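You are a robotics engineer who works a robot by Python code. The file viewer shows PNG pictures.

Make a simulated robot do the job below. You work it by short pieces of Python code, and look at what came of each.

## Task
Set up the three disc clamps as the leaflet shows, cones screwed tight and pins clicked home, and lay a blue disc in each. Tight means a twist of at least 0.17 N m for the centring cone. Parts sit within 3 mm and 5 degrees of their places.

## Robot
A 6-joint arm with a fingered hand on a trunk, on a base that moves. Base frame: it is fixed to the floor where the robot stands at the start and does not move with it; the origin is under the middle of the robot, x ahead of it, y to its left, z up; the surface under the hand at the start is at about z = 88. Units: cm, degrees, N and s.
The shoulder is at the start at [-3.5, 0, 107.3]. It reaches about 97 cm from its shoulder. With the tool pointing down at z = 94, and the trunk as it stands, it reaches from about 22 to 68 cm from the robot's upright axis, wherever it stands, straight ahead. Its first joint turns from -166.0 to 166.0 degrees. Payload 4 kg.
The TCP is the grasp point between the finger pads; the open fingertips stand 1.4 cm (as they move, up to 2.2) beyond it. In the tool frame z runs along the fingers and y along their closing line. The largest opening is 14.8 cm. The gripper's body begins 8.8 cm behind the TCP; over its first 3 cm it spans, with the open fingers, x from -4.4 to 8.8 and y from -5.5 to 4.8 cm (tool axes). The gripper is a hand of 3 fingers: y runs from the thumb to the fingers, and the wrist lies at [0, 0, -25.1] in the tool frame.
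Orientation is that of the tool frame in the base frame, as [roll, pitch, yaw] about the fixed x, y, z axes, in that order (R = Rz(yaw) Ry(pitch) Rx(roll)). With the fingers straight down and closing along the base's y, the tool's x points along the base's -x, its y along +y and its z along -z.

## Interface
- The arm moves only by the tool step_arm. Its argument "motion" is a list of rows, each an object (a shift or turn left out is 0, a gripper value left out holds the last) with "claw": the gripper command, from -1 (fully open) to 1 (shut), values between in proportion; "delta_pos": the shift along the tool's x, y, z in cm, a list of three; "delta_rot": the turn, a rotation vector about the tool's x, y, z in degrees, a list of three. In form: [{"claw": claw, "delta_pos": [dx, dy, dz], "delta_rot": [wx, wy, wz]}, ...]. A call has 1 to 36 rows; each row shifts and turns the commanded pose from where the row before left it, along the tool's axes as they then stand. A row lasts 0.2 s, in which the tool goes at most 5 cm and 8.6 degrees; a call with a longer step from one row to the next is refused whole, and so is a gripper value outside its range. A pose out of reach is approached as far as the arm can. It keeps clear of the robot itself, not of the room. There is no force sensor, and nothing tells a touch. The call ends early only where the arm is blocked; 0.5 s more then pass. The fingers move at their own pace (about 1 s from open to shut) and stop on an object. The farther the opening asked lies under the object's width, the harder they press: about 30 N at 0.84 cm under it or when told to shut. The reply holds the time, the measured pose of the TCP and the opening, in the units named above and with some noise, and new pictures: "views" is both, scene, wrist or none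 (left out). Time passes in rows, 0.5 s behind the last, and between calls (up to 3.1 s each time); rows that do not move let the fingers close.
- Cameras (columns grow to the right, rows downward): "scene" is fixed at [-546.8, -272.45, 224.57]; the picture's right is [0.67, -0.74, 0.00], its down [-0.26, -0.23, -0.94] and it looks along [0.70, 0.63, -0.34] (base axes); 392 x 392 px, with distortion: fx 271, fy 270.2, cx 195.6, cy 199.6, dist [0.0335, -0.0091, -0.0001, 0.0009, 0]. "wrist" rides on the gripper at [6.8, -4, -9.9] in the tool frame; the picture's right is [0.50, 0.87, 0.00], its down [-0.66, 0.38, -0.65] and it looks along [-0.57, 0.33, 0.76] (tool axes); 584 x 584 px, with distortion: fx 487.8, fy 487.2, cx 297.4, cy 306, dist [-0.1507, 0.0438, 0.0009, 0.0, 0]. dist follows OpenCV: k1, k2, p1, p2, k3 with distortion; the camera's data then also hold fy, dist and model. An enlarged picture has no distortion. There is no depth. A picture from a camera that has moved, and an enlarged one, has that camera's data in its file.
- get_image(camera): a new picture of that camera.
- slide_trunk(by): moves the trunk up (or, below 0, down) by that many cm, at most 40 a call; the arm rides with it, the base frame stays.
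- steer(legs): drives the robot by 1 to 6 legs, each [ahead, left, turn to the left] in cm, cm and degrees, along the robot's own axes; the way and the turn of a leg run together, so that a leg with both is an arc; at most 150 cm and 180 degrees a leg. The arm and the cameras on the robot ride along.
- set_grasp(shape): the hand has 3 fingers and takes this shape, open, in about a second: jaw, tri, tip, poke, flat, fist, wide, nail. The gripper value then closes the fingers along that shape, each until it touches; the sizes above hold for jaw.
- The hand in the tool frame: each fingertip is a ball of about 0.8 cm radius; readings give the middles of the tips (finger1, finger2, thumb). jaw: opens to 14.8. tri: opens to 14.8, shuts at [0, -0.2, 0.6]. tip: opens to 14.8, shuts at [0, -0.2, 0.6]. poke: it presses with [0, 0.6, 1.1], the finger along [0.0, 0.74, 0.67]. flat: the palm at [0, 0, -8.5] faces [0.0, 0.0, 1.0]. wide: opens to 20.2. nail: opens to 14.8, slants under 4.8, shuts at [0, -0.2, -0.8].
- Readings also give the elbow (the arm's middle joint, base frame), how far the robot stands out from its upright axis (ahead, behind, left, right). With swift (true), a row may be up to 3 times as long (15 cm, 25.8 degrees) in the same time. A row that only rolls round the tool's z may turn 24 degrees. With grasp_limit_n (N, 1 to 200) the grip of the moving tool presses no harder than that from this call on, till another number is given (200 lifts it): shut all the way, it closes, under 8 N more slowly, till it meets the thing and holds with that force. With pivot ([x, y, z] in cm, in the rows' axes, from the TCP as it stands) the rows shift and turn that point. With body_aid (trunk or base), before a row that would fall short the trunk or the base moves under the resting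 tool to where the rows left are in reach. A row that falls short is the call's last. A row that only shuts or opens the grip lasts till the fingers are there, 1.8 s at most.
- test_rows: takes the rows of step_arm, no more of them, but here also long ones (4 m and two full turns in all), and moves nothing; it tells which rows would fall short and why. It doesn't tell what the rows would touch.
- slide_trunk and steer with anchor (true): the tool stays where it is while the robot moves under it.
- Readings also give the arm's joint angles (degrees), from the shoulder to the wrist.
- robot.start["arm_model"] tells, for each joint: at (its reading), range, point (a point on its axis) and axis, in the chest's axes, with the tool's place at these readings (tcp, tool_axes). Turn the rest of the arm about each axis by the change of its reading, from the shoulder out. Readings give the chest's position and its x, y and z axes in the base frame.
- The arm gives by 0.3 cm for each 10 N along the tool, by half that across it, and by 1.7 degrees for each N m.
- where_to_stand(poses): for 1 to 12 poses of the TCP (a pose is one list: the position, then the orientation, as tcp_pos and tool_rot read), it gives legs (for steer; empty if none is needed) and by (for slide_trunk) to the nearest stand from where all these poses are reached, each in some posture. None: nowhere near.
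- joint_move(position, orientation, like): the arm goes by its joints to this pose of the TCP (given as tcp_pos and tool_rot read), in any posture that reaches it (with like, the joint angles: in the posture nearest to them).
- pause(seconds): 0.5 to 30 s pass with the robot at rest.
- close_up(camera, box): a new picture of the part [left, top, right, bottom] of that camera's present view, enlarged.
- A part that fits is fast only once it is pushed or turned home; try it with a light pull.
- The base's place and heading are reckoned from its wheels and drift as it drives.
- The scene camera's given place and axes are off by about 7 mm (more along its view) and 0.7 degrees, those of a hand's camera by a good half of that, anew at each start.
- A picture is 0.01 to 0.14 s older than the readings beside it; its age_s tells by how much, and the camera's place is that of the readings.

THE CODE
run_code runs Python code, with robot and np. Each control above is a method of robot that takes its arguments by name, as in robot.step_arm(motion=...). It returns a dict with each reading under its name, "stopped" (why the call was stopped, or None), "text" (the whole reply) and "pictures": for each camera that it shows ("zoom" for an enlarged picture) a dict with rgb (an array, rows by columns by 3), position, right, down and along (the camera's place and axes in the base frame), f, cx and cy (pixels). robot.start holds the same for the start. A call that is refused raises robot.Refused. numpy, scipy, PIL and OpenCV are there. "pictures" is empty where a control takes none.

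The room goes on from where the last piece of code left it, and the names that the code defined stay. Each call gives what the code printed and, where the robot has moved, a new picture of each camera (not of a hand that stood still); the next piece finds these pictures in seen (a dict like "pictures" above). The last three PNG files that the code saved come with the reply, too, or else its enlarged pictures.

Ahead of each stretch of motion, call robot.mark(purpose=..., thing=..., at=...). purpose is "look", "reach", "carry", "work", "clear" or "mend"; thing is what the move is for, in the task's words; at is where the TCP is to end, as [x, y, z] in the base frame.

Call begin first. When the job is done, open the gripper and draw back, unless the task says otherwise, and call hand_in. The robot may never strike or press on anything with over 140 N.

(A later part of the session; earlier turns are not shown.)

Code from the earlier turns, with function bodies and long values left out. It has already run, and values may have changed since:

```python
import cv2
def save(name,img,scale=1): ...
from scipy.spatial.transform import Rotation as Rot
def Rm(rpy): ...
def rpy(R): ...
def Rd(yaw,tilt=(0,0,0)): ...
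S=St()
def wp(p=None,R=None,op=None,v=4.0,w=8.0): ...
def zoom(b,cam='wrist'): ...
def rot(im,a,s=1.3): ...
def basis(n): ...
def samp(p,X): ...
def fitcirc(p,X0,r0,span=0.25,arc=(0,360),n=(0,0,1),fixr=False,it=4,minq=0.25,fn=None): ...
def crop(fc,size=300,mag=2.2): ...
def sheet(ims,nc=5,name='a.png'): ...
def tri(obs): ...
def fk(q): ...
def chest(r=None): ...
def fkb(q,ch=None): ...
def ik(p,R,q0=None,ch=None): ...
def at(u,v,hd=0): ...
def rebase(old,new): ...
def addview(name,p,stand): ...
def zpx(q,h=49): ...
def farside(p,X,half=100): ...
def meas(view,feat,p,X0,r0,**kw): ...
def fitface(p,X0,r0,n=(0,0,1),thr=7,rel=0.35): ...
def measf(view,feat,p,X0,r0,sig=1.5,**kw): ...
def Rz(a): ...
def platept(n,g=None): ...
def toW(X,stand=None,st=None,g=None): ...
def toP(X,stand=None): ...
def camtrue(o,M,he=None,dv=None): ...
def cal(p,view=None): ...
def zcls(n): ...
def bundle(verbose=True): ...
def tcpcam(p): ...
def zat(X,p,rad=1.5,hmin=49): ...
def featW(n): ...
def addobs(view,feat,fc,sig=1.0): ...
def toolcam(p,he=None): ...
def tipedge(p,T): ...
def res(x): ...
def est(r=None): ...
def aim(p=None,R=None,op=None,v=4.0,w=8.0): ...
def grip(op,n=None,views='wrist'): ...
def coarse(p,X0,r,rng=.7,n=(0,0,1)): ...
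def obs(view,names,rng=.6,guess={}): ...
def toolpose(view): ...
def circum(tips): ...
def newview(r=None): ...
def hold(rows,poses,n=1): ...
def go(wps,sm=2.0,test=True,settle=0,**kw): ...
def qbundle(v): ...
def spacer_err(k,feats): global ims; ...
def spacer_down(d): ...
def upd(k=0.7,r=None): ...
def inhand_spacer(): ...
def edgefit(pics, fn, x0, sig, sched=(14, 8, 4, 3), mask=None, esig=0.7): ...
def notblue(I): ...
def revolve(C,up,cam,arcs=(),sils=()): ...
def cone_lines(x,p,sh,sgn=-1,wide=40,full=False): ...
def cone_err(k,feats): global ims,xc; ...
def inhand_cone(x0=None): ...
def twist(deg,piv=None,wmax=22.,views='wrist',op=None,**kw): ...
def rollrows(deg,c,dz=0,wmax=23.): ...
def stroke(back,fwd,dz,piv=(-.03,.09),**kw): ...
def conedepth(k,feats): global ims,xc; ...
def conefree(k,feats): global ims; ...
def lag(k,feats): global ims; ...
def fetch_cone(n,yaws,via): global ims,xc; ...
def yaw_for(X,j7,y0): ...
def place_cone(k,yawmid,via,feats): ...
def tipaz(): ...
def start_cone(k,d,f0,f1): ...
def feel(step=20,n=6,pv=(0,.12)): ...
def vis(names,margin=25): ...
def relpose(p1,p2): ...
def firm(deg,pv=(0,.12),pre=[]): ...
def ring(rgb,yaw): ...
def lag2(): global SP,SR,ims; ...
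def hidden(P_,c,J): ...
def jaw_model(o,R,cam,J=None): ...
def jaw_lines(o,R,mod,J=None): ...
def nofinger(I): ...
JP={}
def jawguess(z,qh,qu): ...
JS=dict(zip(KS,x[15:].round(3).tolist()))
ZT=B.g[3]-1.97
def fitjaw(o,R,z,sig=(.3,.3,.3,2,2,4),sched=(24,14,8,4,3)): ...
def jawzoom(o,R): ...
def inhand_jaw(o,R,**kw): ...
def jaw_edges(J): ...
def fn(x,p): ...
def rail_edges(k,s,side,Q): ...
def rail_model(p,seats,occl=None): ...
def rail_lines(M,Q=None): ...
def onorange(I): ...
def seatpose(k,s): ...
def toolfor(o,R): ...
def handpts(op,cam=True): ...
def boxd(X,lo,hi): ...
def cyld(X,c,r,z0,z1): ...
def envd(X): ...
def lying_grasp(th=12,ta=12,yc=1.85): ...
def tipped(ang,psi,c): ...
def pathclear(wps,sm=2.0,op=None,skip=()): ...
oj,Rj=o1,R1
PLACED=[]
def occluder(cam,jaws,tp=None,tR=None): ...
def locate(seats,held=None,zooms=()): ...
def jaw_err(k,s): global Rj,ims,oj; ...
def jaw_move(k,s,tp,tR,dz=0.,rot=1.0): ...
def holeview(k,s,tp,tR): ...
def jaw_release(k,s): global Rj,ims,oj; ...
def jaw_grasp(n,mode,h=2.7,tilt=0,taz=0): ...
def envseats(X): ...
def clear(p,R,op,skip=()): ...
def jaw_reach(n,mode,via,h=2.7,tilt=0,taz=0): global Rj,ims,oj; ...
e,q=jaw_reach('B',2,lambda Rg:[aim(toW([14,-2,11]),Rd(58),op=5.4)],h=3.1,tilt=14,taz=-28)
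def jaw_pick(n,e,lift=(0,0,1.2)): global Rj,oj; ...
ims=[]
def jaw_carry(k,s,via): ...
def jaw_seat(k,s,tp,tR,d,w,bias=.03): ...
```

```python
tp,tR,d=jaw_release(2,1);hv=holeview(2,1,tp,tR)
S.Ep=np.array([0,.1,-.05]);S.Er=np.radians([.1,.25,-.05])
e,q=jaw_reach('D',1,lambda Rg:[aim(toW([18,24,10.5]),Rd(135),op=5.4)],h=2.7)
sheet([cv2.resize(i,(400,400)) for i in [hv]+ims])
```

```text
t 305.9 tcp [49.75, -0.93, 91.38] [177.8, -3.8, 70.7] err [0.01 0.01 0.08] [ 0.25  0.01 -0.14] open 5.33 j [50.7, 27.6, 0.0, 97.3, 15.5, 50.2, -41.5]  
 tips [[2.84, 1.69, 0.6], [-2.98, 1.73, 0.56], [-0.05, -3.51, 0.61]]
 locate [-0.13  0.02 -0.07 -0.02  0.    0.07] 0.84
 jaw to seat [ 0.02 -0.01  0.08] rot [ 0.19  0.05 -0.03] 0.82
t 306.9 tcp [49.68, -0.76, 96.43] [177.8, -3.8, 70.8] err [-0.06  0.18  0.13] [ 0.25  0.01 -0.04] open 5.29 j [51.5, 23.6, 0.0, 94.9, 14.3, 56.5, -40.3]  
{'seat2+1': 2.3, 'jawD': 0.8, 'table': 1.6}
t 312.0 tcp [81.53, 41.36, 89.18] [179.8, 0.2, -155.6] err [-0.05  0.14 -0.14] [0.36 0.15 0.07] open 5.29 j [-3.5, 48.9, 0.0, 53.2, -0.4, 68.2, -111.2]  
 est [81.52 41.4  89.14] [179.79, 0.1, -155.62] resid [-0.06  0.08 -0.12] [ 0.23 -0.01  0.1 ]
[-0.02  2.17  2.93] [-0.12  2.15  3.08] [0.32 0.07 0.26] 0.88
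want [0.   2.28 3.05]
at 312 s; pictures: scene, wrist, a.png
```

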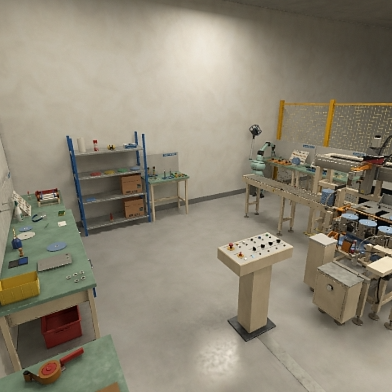

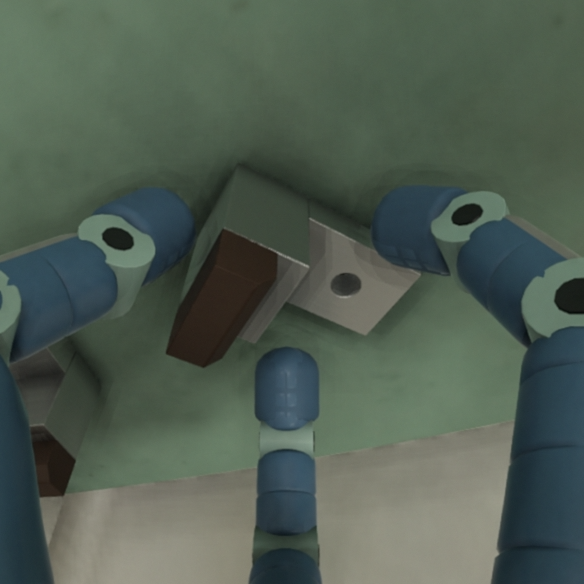

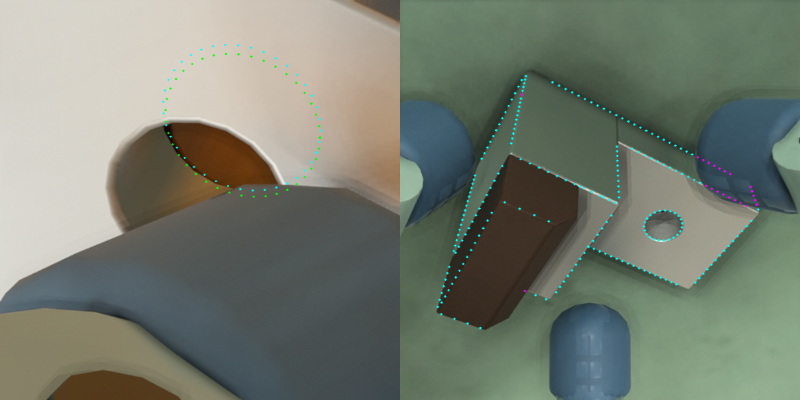

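```python
ims=[]
try:
    jaw_pick('D',e*0)
    i0=ims[-1]
    res_=jaw_carry(2,-1,lambda pe,Re,pt,Rt:[aim([pe[0]-3,pe[1]-2,97],Rd(192),v=3),aim(toW([2,12,14]),Rd(110))])
finally: sheet([cv2.resize(i,(400,400)) for i in ims])
```

```text
t 314.8 tcp [81.54, 41.34, 89.2] [179.8, 0.2, -155.6] err [-0.04  0.12 -0.12] [0.36 0.15 0.07] open 2.36 j [-3.4, 48.9, 0.0, 53.2, -0.4, 68.2, -111.2]  
 tips [[0.59, 0.37, 0.43], [-0.57, 0.39, 0.56], [0.08, -3.05, 0.59]]
[-0.21  2.05  2.98] [ 0.5   0.27 -0.59] 0.78
t 315.7 tcp [81.59, 41.26, 90.47] [179.8, 0.2, -155.6] err [ 0.01  0.04 -0.05] [0.36 0.15 0.07] open 2.39 j [-3.4, 48.2, 0.0, 52.3, -0.4, 69.8, -111.3]  
 est [81.56 41.26 90.51] [179.82, 0.15, -155.65] resid [ 0.02 -0.12  0.13] [ 0.17 -0.06  0.05]
[[0.59, 0.37, 0.43], [-0.57, 0.39, 0.56], [0.08, -3.05, 0.59]]
[-0.16  2.09  2.92] [-0.27  0.62 -0.02] 0.76 in hand [-179.6   -0.8  -89.6]
{'cones': 2.0, 'plate': 2.9} [-179.2   -0.5   71.7]
t 320.6 tcp [32.63, 5.24, 92.65] [-179.1, -0.3, 71.7] err [-0.    0.17  0.07] [ 0.1   0.42 -0.01] open 2.39 j [62.8, 10.4, 0.0, 126.5, 12.8, 40.2, -54.8]  
 est [32.57  5.23 92.62] [-179.13, -0.32, 71.79] resid [-0.04  0.08  0.09] [-0.09  0.15  0.1 ]
 locate [-0.11  0.    0.11  0.03  0.01  0.19] 0.79
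 jaw to seat [ 0.1   0.06 -1.63] rot [-0.21  4.25  2.29] 0.55
at 321 s; pictures: scene, wrist, a.png
```

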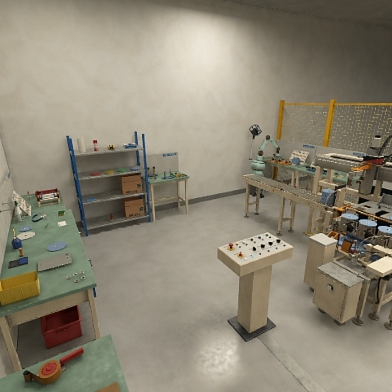

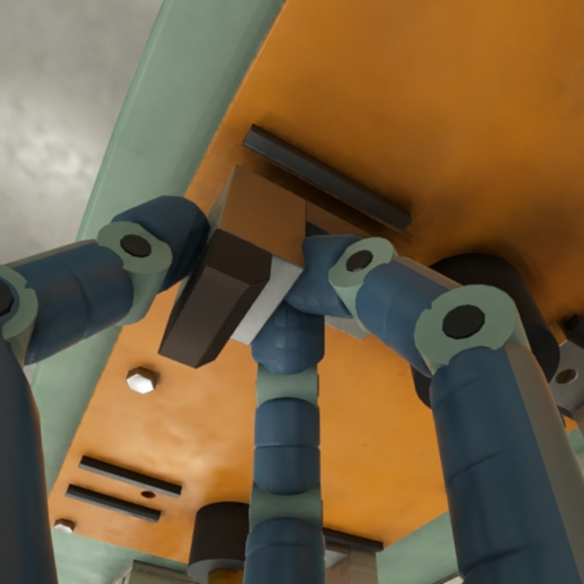

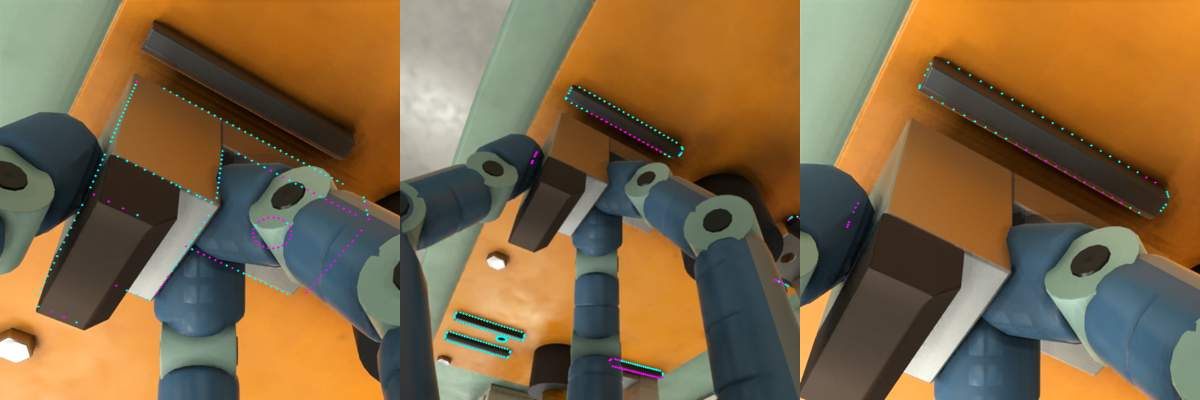

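```python
def fingermask(z):
    I=cv2.GaussianBlur(z['rgb'].astype(np.float32),(0,0),1.5);s=I.sum(2)+1
    b=((I[...,2]-I[...,0])/s>.07)&(I[...,2]-I[...,0]>8);g=((I[...,1]-I[...,0])/s>.012)&((I[...,1]-I[...,2])/s>.015)
    return cv2.morphologyEx(b.astype(np.uint8),cv2.MORPH_OPEN,np.ones((7,7),np.uint8))
def jaw_model(o,R,cam,J=None,occ=None):
    J=J or JS;c=R.T@(cam-o);M=[];hid=lambda X:hidden(X,c,J)|(occ(o+X@R.T) if occ else False)
    for i,(a,b,n1,n2) in enumerate(jaw_edges(J)):
        f1,f2=(c-a)@n1>0,(c-a)@n2>0
        if not(f1 or f2) or (i in(7,16) and f1 and f2): continue
        n=max(4,int(np.linalg.norm(b-a)*7));s=np.linspace(.08,.92,n);s=s[~hid(a+s[:,None]*(b-a))]
        if len(s)>=2: M.append((i,s))
    t=np.linspace(0,2*np.pi,30);H=np.c_[.475*np.cos(t),.475*np.sin(t),0*t+J['hb']];return M,t[~hid(H)]
def jaw_lines(o,R,mod,J=None):
    J=J or JS;E=jaw_edges(J);M,t=mod;L=[o+(E[i][0]+s[:,None]*(E[i][1]-E[i][0]))@R.T for i,s in M]
    if len(t)>20: L.append(o+np.c_[.475*np.cos(t),.475*np.sin(t),0*t+J['hb']]@R.T)
    return L
def fingerocc(cam):
    Pn=[];Rr=[]
    for t,az in zip(np.array(S.last['fingertips']),(30,150,-90)):
        e=np.array([np.cos(np.radians(az)),np.sin(np.radians(az)),0]);rr=t@e;lat=t-rr*e;lat[2]=0;rho=rr-.5
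        J=[(t+.5*e-[0,0,.2],1.05),(e*(rho+2.05)+.8*lat+[0,0,-1.45],1.15),(e*(3.9+.62*rho)+.5*lat+[0,0,-4.3],1.25)]
        for (a,ra),(b,rb) in zip(J[:-1],J[1:]):
            for s in np.linspace(0,1,5): Pn.append(a+(b-a)*s);Rr.append(ra+(rb-ra)*s)
    Pn=np.array(Pn)-cam;Rr=np.array(Rr)
    def f(X):
        D=X-cam;L=np.linalg.norm(D,axis=1);D/=L[:,None];t=D@Pn.T;d=np.sqrt(np.maximum((Pn**2).sum(1)-t**2,0));return ((d<Rr+.08)&(t<L[:,None]+.3)).any(1)
    return f
def fitjaw(o,R,z,sig=(.3,.3,.3,2,2,4),sched=(24,14,8,4,3),occ=None,mask=None):
    for sc in(sched[:2],sched[2:]):
        mod=jaw_model(o,R,z['position'],occ=occ);c=o+R@[3,0,2.5]
        def pose(x): Q=R@Rot.from_rotvec(np.radians(x[3:])).as_matrix();return c+x[:3]-Q@[3,0,2.5],Q
        x,q,im=edgefit(z,lambda x,p:jaw_lines(*pose(x),mod),np.zeros(6),sig,sched=sc,mask=mask);o,R=pose(x)
    return o,R,q,im[0]
def inhand_jaw(o,R,**kw):
    z=jawzoom(o,R);oc=fingerocc(z['position']);best=fitjaw(o,R,z,occ=oc,**kw)
    for it in range(2):
        if best[2]>.8: break
        for dv in np.r_[np.eye(3),-np.eye(3)]*3:
            Q=best[1]@Rot.from_rotvec(np.radians(dv)).as_matrix();c=best[0]+best[1]@[3,0,2.5];t=fitjaw(c-Q@[3,0,2.5],Q,z,occ=oc,sched=(16,10,6,4,3))
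            if t[2]>best[2]: best=t
    ims.append(best[3]);return best[:3]
tp,tR,d,w=res_=jaw_err(2,-1);print(oj,rpy(Rj));save('a.png',ims[0],1.3)
```

```text
locate [-0.11  0.    0.11  0.03  0.01  0.19] 0.78
 jaw to seat [ 0.17  0.11 -1.75] rot [-0.63  5.21  2.55] 0.62
[-0.1217479   2.39158267  2.76470156] [179.87276178  -6.04751473 -91.88019493]
at 321 s; pictures: a.png
```

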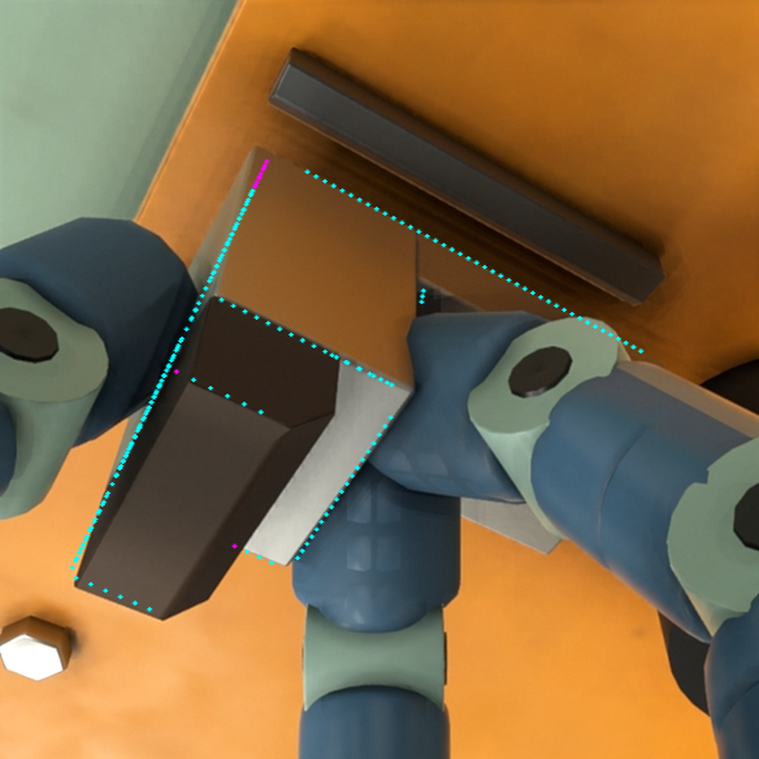

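```python
def fingerocc(cam):
    Pn=[];Rr=[]
    for t,az in zip(np.array(S.last['fingertips']),(30,150,-90)):
        e=np.array([np.cos(np.radians(az)),np.sin(np.radians(az)),0]);rr=t@e;lat=t-rr*e;lat[2]=0;rho=rr-.5
        J=[(t+.5*e-[0,0,.2],1.05),(e*(rho+2.2)+.8*lat+[0,0,-1.35],1.05),(e*(3.9+.62*rho)+.5*lat+[0,0,-4.3],1.05)]
        for (a,ra),(b,rb) in zip(J[:-1],J[1:]):
            for s in np.linspace(0,1,5): Pn.append(a+(b-a)*s);Rr.append(ra+(rb-ra)*s)
    Pn=np.array(Pn)-cam;Rr=np.array(Rr)
    def f(X):
        D=X-cam;L=np.linalg.norm(D,axis=1);D/=L[:,None];t=D@Pn.T;d=np.sqrt(np.maximum((Pn**2).sum(1)-t**2,0));return ((d<Rr-.05)&(t<L[:,None]+.2)).any(1)
    return f
def inhand_jaw(o,R,**kw):
    z=jawzoom(o,R);oc=fingerocc(z['position']);C=[fitjaw(o,R,z,occ=oc,sched=(8,6,4,3,3))]
    if C[0][2]<.85: C+=[fitjaw(o,R,z,occ=oc,sched=(14,10,6,4,3)),fitjaw(o,R,z,occ=oc,**kw)]
    best=max(C,key=lambda t:t[2])
    if best[2]<.75:
        for dv in np.r_[np.eye(3),-np.eye(3)]*3:
            for o_,R_ in((o,R),best[:2]):
                Q=R_@Rot.from_rotvec(np.radians(dv)).as_matrix();c=o_+R_@[3,0,2.5];t=fitjaw(c-Q@[3,0,2.5],Q,z,occ=oc,sched=(12,8,6,4,3))
                if t[2]>best[2]: best=t
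    ims.append(best[3]);return best[:3]
oj=np.array([-.16,2.09,2.92]);Rj=Rm([-179.6,-.8,-89.6])
tp,tR,d,w=res_=jaw_err(2,-1);print(oj,rpy(Rj));save('a.png',ims[0],1.3)
```

```text
locate [-0.11  0.    0.11  0.03  0.01  0.19] 0.79
 jaw to seat [-0.1  -0.04 -1.47] rot [-0.84  0.19 -0.46] 0.8
[-0.26945303  2.12520534  3.046437  ] [179.50373983  -1.03323386 -88.85682393]
at 321 s; pictures: a.png
```

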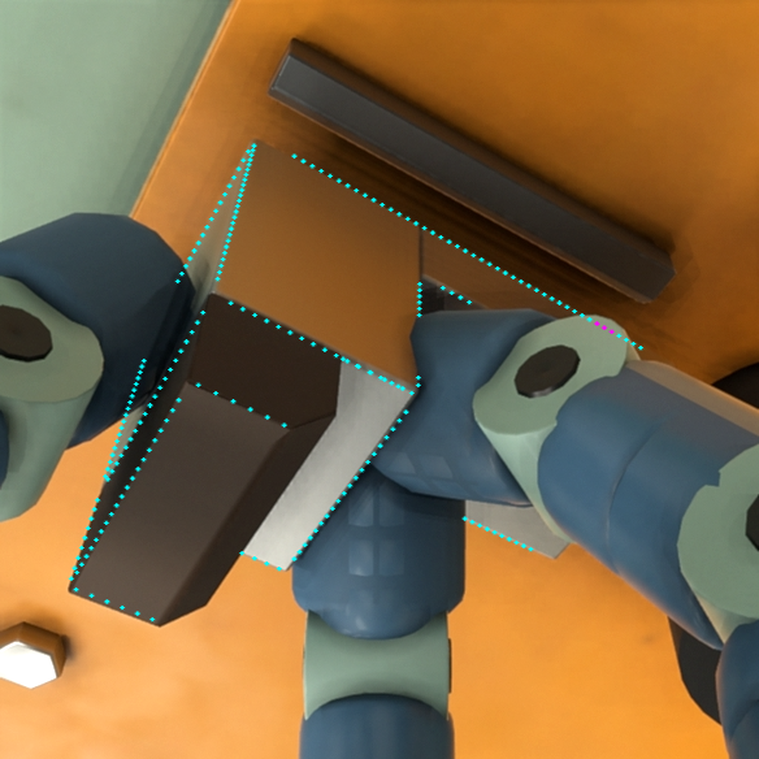

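```python
try:
    res_=jaw_seat(2,-1,*res_,bias=-.07);i0=ims[0]
    tp,tR,d=jaw_release(2,-1)
finally: sheet([cv2.resize(i,(400,400)) for i in(ims[0],ims[-1],holeview(2,-1,tp,tR))])
```

```text
t 322.0 tcp [32.76, 5.26, 91.15] [-179.2, 0.3, 72.2] err [-0.06  0.18  0.03] [0.23 0.06 0.03] open 2.37 j [61.8, 12.1, 0.0, 127.3, 12.9, 37.0, -54.4]  
 est [32.76  5.21 91.11] [-179.15, 0.34, 72.17] resid [-0.01 -0.01 -0.02] [ 0.04 -0.15 -0.01]
 locate [ 0.   -0.02  0.02  0.05 -0.05  0.06] 0.79
 jaw to seat [ 0.17 -0.14  0.12] rot [ 1.09  0.27 -0.59] 0.75
t 322.7 tcp [32.73, 5.3, 91.15] [-179.3, 0.5, 72.1] err [-0.    0.19  0.03] [ 0.01  0.02 -0.07] open 2.37 j [61.8, 11.9, 0.0, 127.5, 12.9, 37.0, -54.5]  
 est [32.75  5.27 91.17] [-179.21, 0.39, 72.18] resid [0.07 0.03 0.04] [-0.04 -0.16  0.  ]
 locate [-0.11  0.02 -0.03  0.03 -0.01  0.05] 0.82
 jaw to seat [ 0.07 -0.11  0.02] rot [ 2.29  0.34 -0.46] 0.76
Traceback (most recent call last):
  File "code92", line 3, in <module>
    res_=jaw_seat(2,-1,*res_,bias=-.07);i0=ims[0]
  File "code87", line 15, in jaw_seat
    if abs(d[2])>.25 or np.abs(w).max()>2: raise RuntimeError('not seated')
                                           ^^^^^^^^^^^^^^^^^^^^^^^^^^^^^^^^
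RuntimeError: not seated
at 323 s; pictures: scene, wrist, a.png
```

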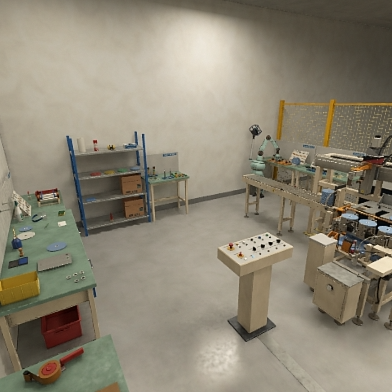

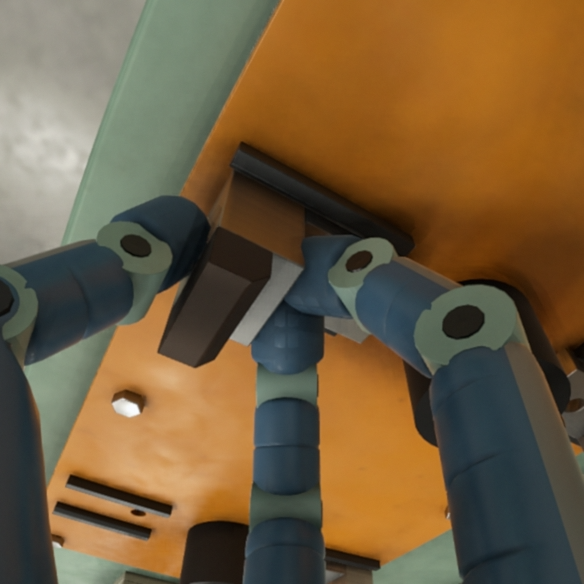

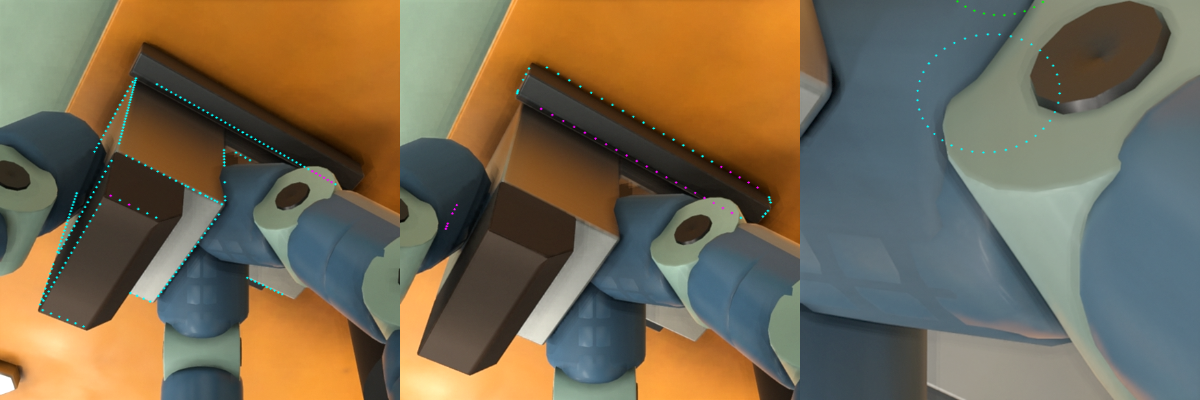

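```python
S.zmin=-1
def jaw_model(o,R,cam,J=None,occ=None):
    J=J or JS;c=R.T@(cam-o);M=[];hid=lambda X:hidden(X,c,J)|(occ(o+X@R.T) if occ else False)|((X[:,2]<S.zmin)&(X[:,0]>-1.7)&(X[:,1]*np.sign(c[1])>0))
    for i,(a,b,n1,n2) in enumerate(jaw_edges(J)):
        f1,f2=(c-a)@n1>0,(c-a)@n2>0
        if not(f1 or f2) or (i in(7,16) and f1 and f2): continue
        n=max(4,int(np.linalg.norm(b-a)*7));s=np.linspace(.08,.92,n);s=s[~hid(a+s[:,None]*(b-a))]
        if len(s)>=2: M.append((i,s))
    t=np.linspace(0,2*np.pi,30);H=np.c_[.475*np.cos(t),.475*np.sin(t),0*t+J['hb']];return M,t[~hid(H)]
S.zmin=.7
oj=np.array([-.22,2.11,3.0]);Rj=Rm([179.9,-1,-89.2])
tp,tR,d,w=jaw_err(2,-1);print(oj,rpy(Rj));i0=ims[0]
tp,tR,d=jaw_release(2,-1);sheet([cv2.resize(i,(400,400)) for i in(i0,ims[0],holeview(2,-1,tp,tR))])
```

```text
locate [-0.11  0.02 -0.04  0.03 -0.01  0.05] 0.82
 jaw to seat [ 0.09 -0.1   0.03] rot [ 1.99  0.48 -0.65] 0.72
[-0.39391651  2.12927788  3.02251708] [-178.31144066   -1.33931741  -88.32075573]
t 324.1 tcp [32.73, 5.32, 91.19] [-179.2, 0.3, 72.2] err [-0.    0.21  0.07] [0.23 0.06 0.03] open 5.28 j [61.8, 11.8, 0.0, 127.5, 12.8, 37.1, -54.5]  
 tips [[2.88, 1.7, 0.58], [-2.98, 1.75, 0.53], [-0.05, -3.51, 0.6]]
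 locate [-0.13  0.01 -0.09 -0.06  0.01  0.06] 0.85
 jaw to seat [-0.01 -0.06  0.12] rot [ 0.47 -0.04 -0.69] 0.72
at 324 s; pictures: scene, wrist, a.png
```

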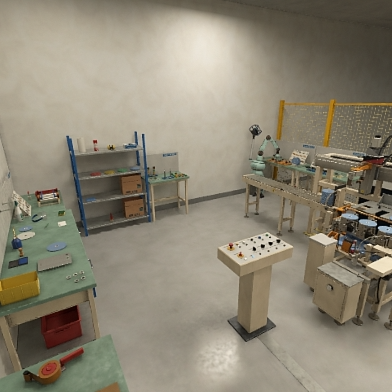

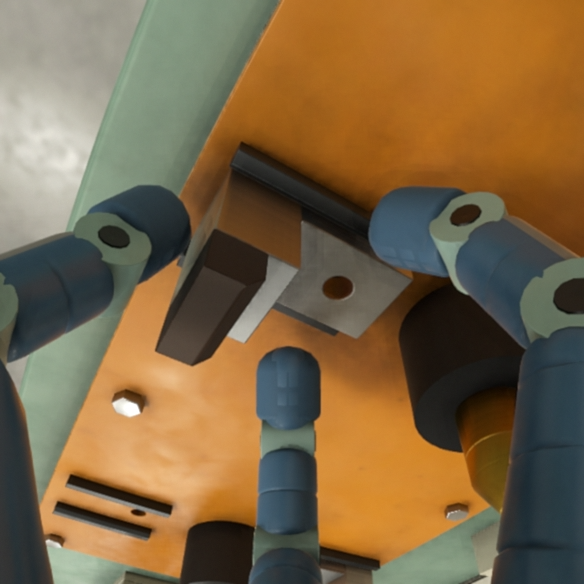

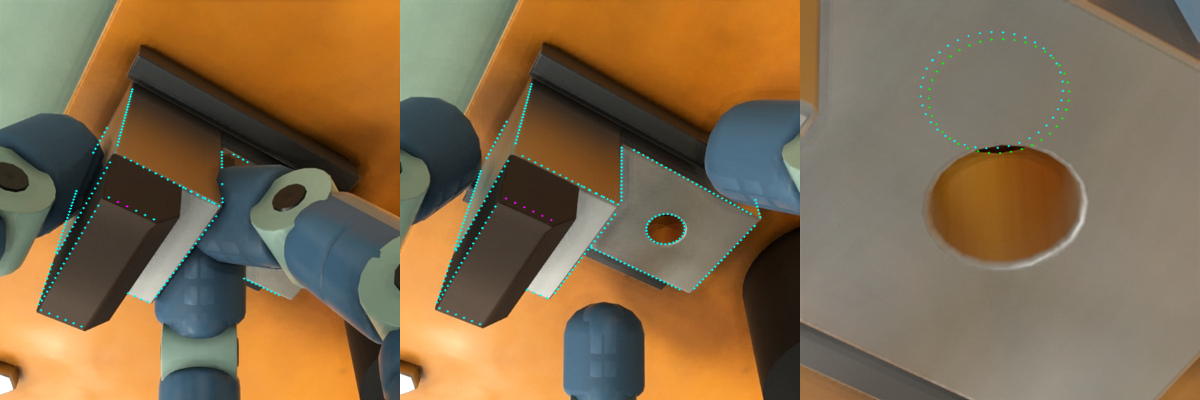

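```python
S.zmin=-1;S.Ep=np.array([0,.12,-.1]);S.Er=np.radians([.15,.25,0])
e,q=jaw_reach('C',1,lambda Rg:[aim(toW([-3,6,13]),Rd(85),op=5.4),aim(toW([18,22,12]),Rd(125))],h=2.9,tilt=12,taz=-16)
sheet([cv2.resize(i,(400,400)) for i in ims])
```

```text
t 325.2 tcp [32.7, 5.21, 96.37] [-179.2, 0.5, 72.2] err [-0.03  0.1   0.25] [0.04 0.12 0.03] open 5.28 j [63.0, 6.1, 0.0, 124.6, 10.9, 45.7, -53.1]  
{'seat2-1': 2.2, 'cones': 2.4, 'back': 1.3, 'jawC': 0.8, 'table': 1.2}
t 329.7 tcp [86.19, 22.36, 89.6] [177.8, 11.8, 153.8] err [-0.01  0.22  0.  ] [0.18 0.24 0.28] open 5.3 j [11.8, 51.6, 0.0, 48.4, 1.4, 58.5, -76.4]  
 est [86.16 22.39 89.53] [177.8, 11.79, 153.74] resid [-0.04  0.13  0.03] [0.03 0.01 0.22]
[0.51 2.07 3.36] [0.53 2.09 3.36] [ 0.13  0.03 -0.  ] 0.8
want [0.61 2.17 3.31]
at 330 s; pictures: scene, wrist, a.png
```

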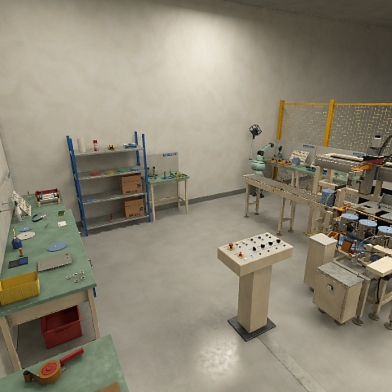

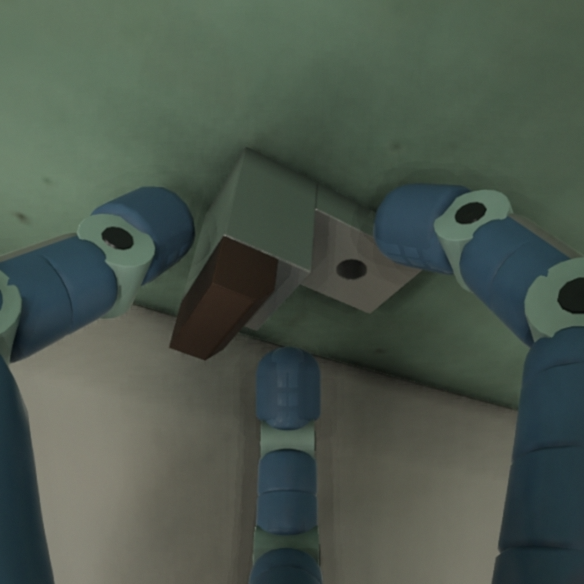

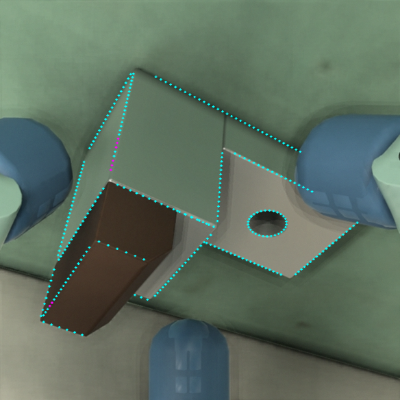

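```python
ims=[];I_=[]
try:
    jaw_pick('C',e*0,(-.3,.1,1.3));I_=[ims[-1]]
    res_=jaw_carry(3,-1,lambda pe,Re,pt,Rt:[aim([pe[0]-4,pe[1],97],v=3),aim(toW([0,-10,14.5]),Rz(12)@Rt)])
finally: sheet([cv2.resize(i,(400,400)) for i in I_+[ims[0],ims[-1]]])
```

```text
t 332.5 tcp [86.19, 22.34, 89.55] [177.8, 11.8, 153.8] err [-0.01  0.2  -0.05] [0.18 0.24 0.28] open 2.4 j [11.8, 51.6, 0.0, 48.4, 1.4, 58.5, -76.4]  
 tips [[0.43, 0.49, 0.52], [-0.65, 0.4, 0.37], [-0.04, -2.89, 0.61]]
[0.41 2.08 3.29] [ 0.37  1.57 -1.45] 0.69
t 333.7 tcp [85.95, 22.25, 90.84] [177.8, 11.8, 153.8] err [ 0.05  0.01 -0.06] [0.18 0.24 0.28] open 2.35 j [11.9, 50.2, 0.0, 49.1, 1.4, 59.2, -76.5]  
 est [85.9  22.34 90.8 ] [177.82, 11.79, 153.75] resid [ 0.03 -0.11 -0.02] [0.01 0.01 0.17]
[[0.43, 0.49, 0.52], [-0.65, 0.4, 0.37], [-0.04, -2.89, 0.61]]
[0.42 2.12 3.24] [0.09 0.4  0.1 ] 0.78 in hand [168.8   0.5 -88.3]
{'back': 2.5, 'plate': 2.8} [179.8  11.2  73. ]
t 339.3 tcp [25.77, -14.65, 93.06] [179.6, 11.2, 72.8] err [-0.03  0.18  0.12] [ 0.06  0.04 -0.05] open 2.39 j [76.6, 26.6, 0.0, 103.5, 6.5, 38.0, -63.5]  
 est [ 25.78 -14.6   93.01] [179.62, 11.17, 72.7] resid [-0.01  0.09  0.17] [-0.07 -0.21 -0.26]
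 locate [ 0.02  0.01  0.02 -0.   -0.01  0.03] 0.86
 jaw to seat [ 0.07  0.1  -1.24] rot [0.14 0.46 0.36] 0.74
at 339 s; pictures: scene, wrist, a.png
```

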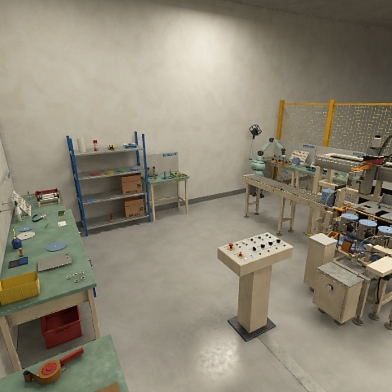

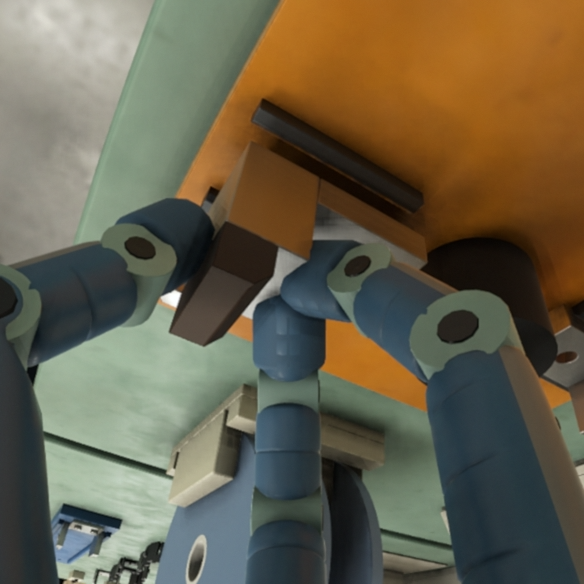

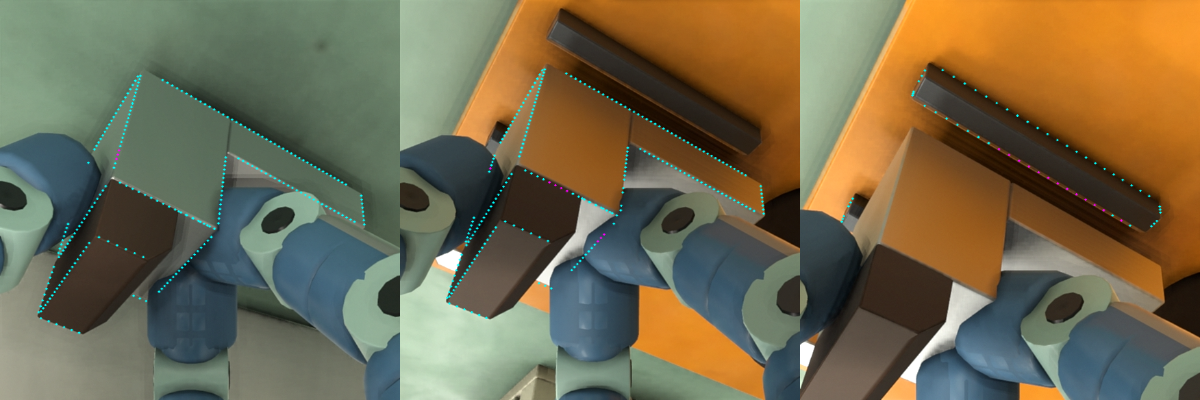

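```python
print(oj,rpy(Rj),S.last['fingertips']);t=np.array(S.last['fingertips']);print(((t-oj)@Rj).round(2))
save('a.png',np.hstack([ims[0],jawzoom(oj,Rj)['rgb']]))
```

```text
[0.48309695 2.18174639 3.63140591] [168.99686238   0.13924099 -88.84947432] [[0.43, 0.49, 0.52], [-0.56, 0.54, 0.41], [0.03, -2.93, 0.52]]
[[ 1.7  -0.51  3.07]
 [ 1.63  0.44  3.36]
 [ 5.11 -0.05  3.15]]
at 339 s; pictures: a.png
```

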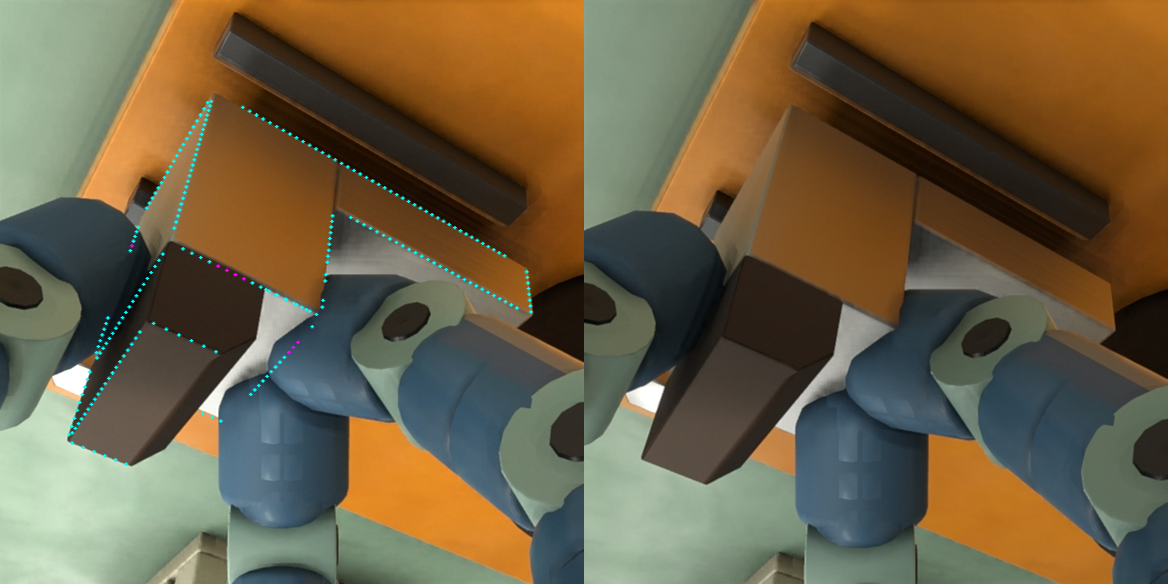

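```python
S.zmin=.7
def jaw_seat(k,s,tp,tR,d,w,bias=.07):
    o,R=seatpose(k,s)
    if abs(d[1])>.3 or np.abs(w).max()>2.5:
        p1,R1=jaw_move(k,s,tp,tR,.95);r=go([wp(p1,R1,v=.5,w=2.5)],sm=1.0,views='wrist',settle=1);upd();tp,tR,d,w=jaw_err(k,s)
    p1,R1=jaw_move(k,s,tp,tR,.7);p2,R2=jaw_move(k,s,tp,tR,0.0);b=R@[bias,0,0];S.zmin=.7
    r=go([wp(p1+b,R1,v=.5,w=2),wp(p2+b,R2,v=.4)],sm=1.0,views='wrist',settle=1);upd(0)
    tp,tR,d,w=jaw_err(k,s)
    if abs(d[2])>.25 or np.abs(w).max()>2.6: raise RuntimeError('not seated')
    if abs(d[0]+bias)>.07:
        r=go([wp(S.p+R@[.8*(d[0]+bias),0,0],v=.3)],sm=1.0,views='wrist',settle=1);upd(0);tp,tR,d,w=jaw_err(k,s)
    return tp,tR,d,w
try:
    res_=jaw_seat(3,-1,*res_,bias=-.07);print(oj,rpy(Rj))
finally: sheet([cv2.resize(i,(400,400)) for i in(ims[0],ims[-1])])
```

```text
t 340.4 tcp [25.92, -14.73, 91.74] [-180.0, 10.8, 72.7] err [0.12 0.2  0.02] [ 0.27 -0.1   0.13] open 2.39 j [76.3, 28.0, 0.0, 103.4, 6.2, 37.2, -63.2]  
 est [ 25.81 -14.69  91.79] [-179.92, 10.84, 72.73] resid [0.02 0.04 0.05] [ 0.11 -0.21  0.11]
 locate [-0.01  0.03  0.03 -0.   -0.    0.04] 0.96
 jaw to seat [0.02 0.01 0.07] rot [-1.9  -0.06  0.27] 0.75
[0.53337734 2.21906013 3.78797158] [167.16541899   0.13865147 -88.79473933]
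at 340 s; pictures: scene, wrist, a.png
```

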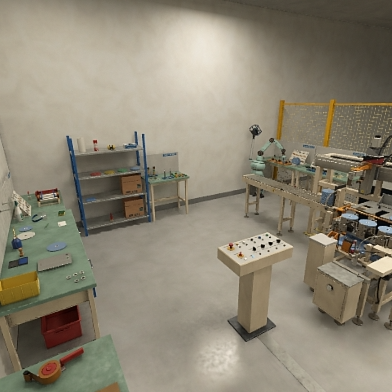

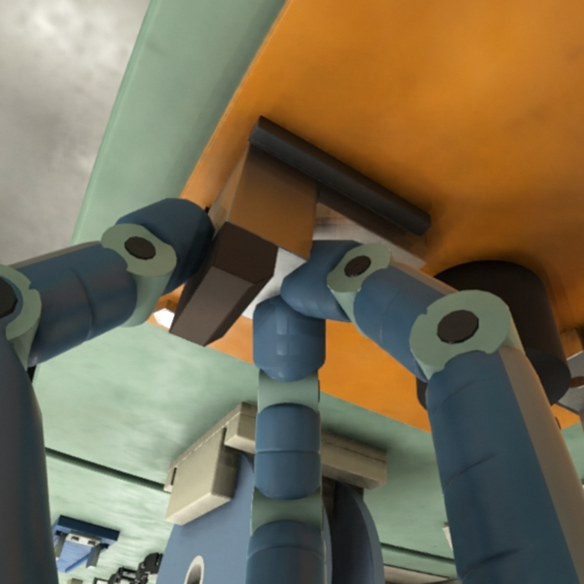

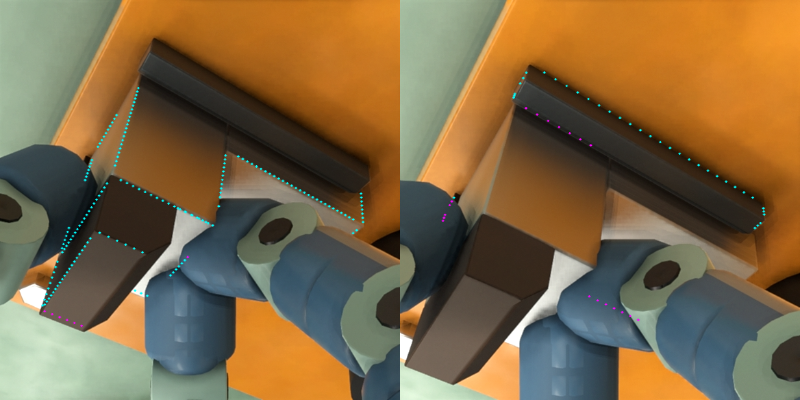

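```python
tp,tR,d=jaw_release(3,-1);hv=[ims[0],holeview(3,-1,tp,tR)]
S.zmin=-1;S.Ep=np.array([0,.15,-.1]);S.Er=np.radians([.15,.25,0.1])
e,q=jaw_reach('E',2,lambda Rg:[aim(toW([-3,-12,14]),Rd(80,(-6,2,0)),op=5.4),aim(toW([20,30,13]),Rd(130,(0,-12,0)))],h=2.85,tilt=20,taz=-4)
sheet([cv2.resize(i,(400,400)) for i in hv+ims])
```

```text
t 341.8 tcp [25.92, -14.72, 91.78] [-180.0, 10.8, 72.8] err [0.12 0.21 0.06] [ 0.27 -0.1   0.23] open 5.24 j [76.3, 27.9, 0.0, 103.4, 6.1, 37.2, -63.2]  
 tips [[2.92, 1.74, 0.57], [-2.86, 1.68, 0.59], [0.06, -3.41, 0.55]]
 locate [ 0.01  0.05 -0.04 -0.   -0.01 -0.02] 0.91
 jaw to seat [-0.02 -0.02  0.08] rot [-0.47  0.06 -0.09] 0.77
t 342.9 tcp [25.83, -14.65, 96.76] [-180.0, 10.8, 72.8] err [0.03 0.28 0.04] [ 0.27 -0.1   0.23] open 5.22 j [77.3, 23.8, 0.0, 100.9, 5.6, 43.8, -63.3]  
{'seat3-1': 2.7, 'back': 1.5, 'jawE': 0.3, 'table': 1.0}
t 349.3 tcp [93.48, 42.25, 89.44] [172.9, 18.7, 154.2] err [ 0.03  0.2  -0.18] [ 0.04  0.3  -0.16] open 5.32 j [-4.6, 59.1, 0.0, 34.4, -4.4, 57.1, -59.6]  
 est [93.36 42.19 89.46] [172.92, 18.69, 154.14] resid [-0.08 -0.01 -0.06] [-0.12  0.07 -0.34]
[ 0.74 -4.68  2.62] [ 0.77 -4.66  2.79] [ 0.02 -0.12  0.09] 0.98
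want [ 0.85 -4.74  2.63]
at 349 s; pictures: scene, wrist, a.png
```

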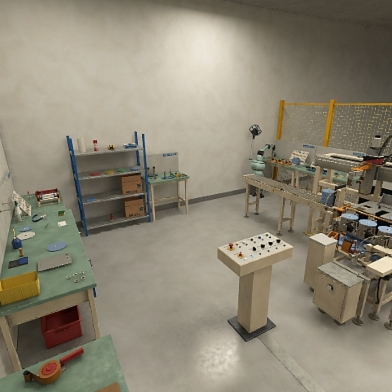

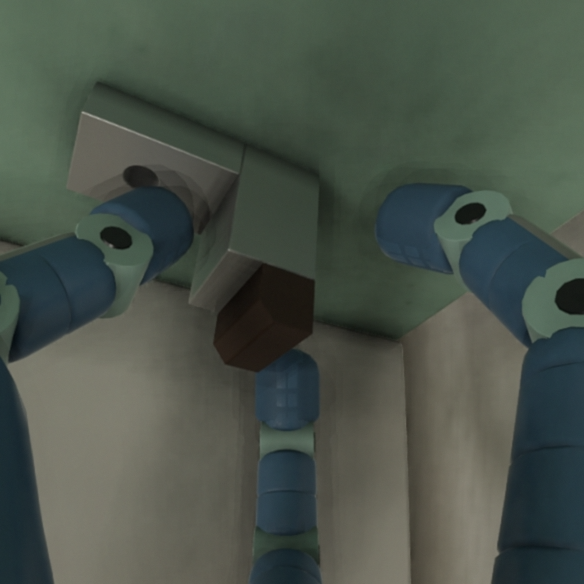

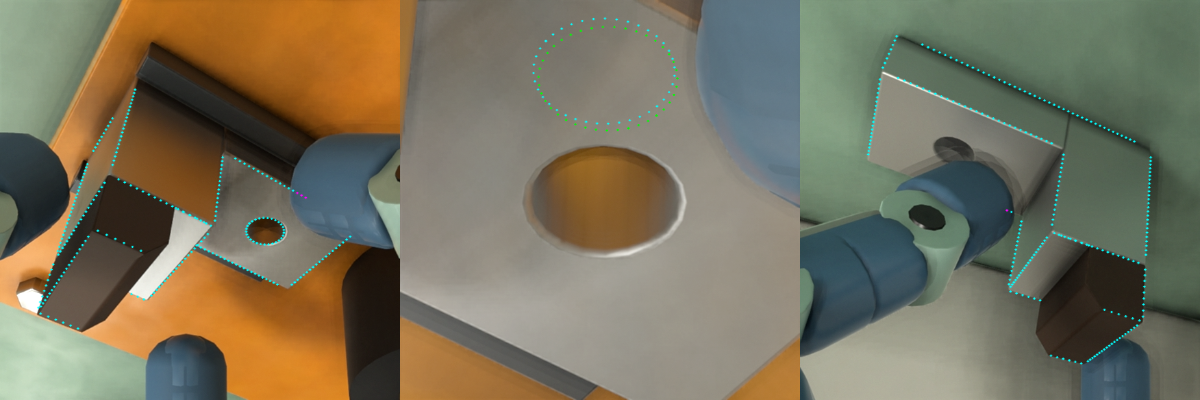

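```python
def jaw_pick(n,lift=(0,0,1.2),N=19):
    global oj,Rj
    r=grip(None,7,views='none');r=grip(None,N);o1,R1,q=inhand_jaw(oj,Rj,sig=(.4,.4,.4,5,5,5),sched=(40,24,12,6,4,3));print(o1.round(2),np.degrees(Rot.from_matrix(Rj.T@R1).as_rotvec()).round(2),round(q,2));oj,Rj=o1,R1
    t=np.array(r['fingertips']);assert t[0,0]-t[1,0]<2.4 and 1.9<r['opening']<3.3 and q>.55
    robot.mark(purpose='carry',thing='jaw',at=(est()[0]+lift).tolist())
    r=go([wp(S.p+lift,v=1.0)],sm=1.0,views='wrist',settle=1);upd();print(r['fingertips'])
    o1,R1,q=inhand_jaw(oj,Rj,sig=(.4,.4,.4,5,5,5),sched=(40,24,12,6,4,3));print(o1.round(2),np.degrees(Rot.from_matrix(Rj.T@R1).as_rotvec()).round(2),round(q,2),'in hand',np.round(rpy(R1),1));oj,Rj=o1,R1;JP.pop(n);assert q>.55
ims=[];I_=[]
try:
    jaw_pick('E',(-.4,0,1.3));I_=[ims[-1]]
    res_=jaw_carry(1,1,lambda pe,Re,pt,Rt:[aim([pe[0]-7,pe[1]-2,96],v=3)]);print(oj,rpy(Rj))
finally: sheet([cv2.resize(i,(400,400)) for i in I_+[ims[0],ims[-1]]])
```

```text
t 351.0 tcp [93.48, 42.24, 89.43] [172.9, 18.7, 154.2] err [ 0.03  0.19 -0.19] [ 0.04  0.3  -0.16] open 2.76 j [-4.6, 59.1, 0.0, 34.4, -4.4, 57.1, -59.5]  
 tips [[1.12, 0.84, 0.49], [-1.25, 0.88, 0.55], [0.01, -2.68, 0.55]]
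t 351.7 tcp [93.46, 42.22, 89.48] [173.0, 18.7, 154.2] err [ 0.01  0.17 -0.14] [-0.04  0.34 -0.2 ] open 2.69 j [-4.7, 59.1, 0.0, 34.3, -4.6, 57.3, -59.5]  
 tips [[0.53, 0.72, 0.29], [-0.69, 0.65, 0.35], [-0.03, -2.63, 0.47]]
[ 0.78 -4.54  2.75] [-0.37 -2.45  0.5 ] 0.82
t 352.8 tcp [92.96, 42.3, 90.9] [172.7, 18.7, 154.0] err [-0.09  0.25 -0.02] [ 0.21  0.22 -0.3 ] open 2.66 j [-4.6, 57.1, 0.0, 36.4, -4.4, 57.1, -59.5]  
 est [92.94 42.23 90.8 ] [172.76, 18.71, 154.01] resid [-0.05  0.04  0.02] [ 0.03 -0.03 -0.32]
[[0.45, 0.51, 0.27], [-0.71, 0.51, 0.2], [0.06, -2.8, 0.55]]
[ 0.82 -4.52  2.99] [-0.35 -3.49 -0.46] 0.85 in hand [-161.9   -0.8   90.4]
{'table': 3.0, 'plate': 2.4} [179.3  18.1  71.7]
t 356.9 tcp [56.57, 19.21, 92.87] [179.4, 18.5, 71.8] err [-0.08  0.09  0.  ] [-0.26  0.46  0.05] open 2.61 j [14.1, 16.3, 0.0, 111.4, -22.7, 45.8, 20.1]  
 est [56.6  19.26 92.8 ] [179.42, 18.42, 71.78] resid [ 0.04 -0.02  0.06] [-0.3   0.2   0.09]
 locate [ 0.01 -0.05  0.04  0.02 -0.01  0.01] 0.74
 jaw to seat [-0.28  0.08 -1.36] rot [-0.4  -2.09 -0.28] 0.84
[ 0.80584115 -4.33732127  3.15010027] [-162.06442583    1.24075622   91.40640637]
at 357 s; pictures: scene, wrist, a.png
```

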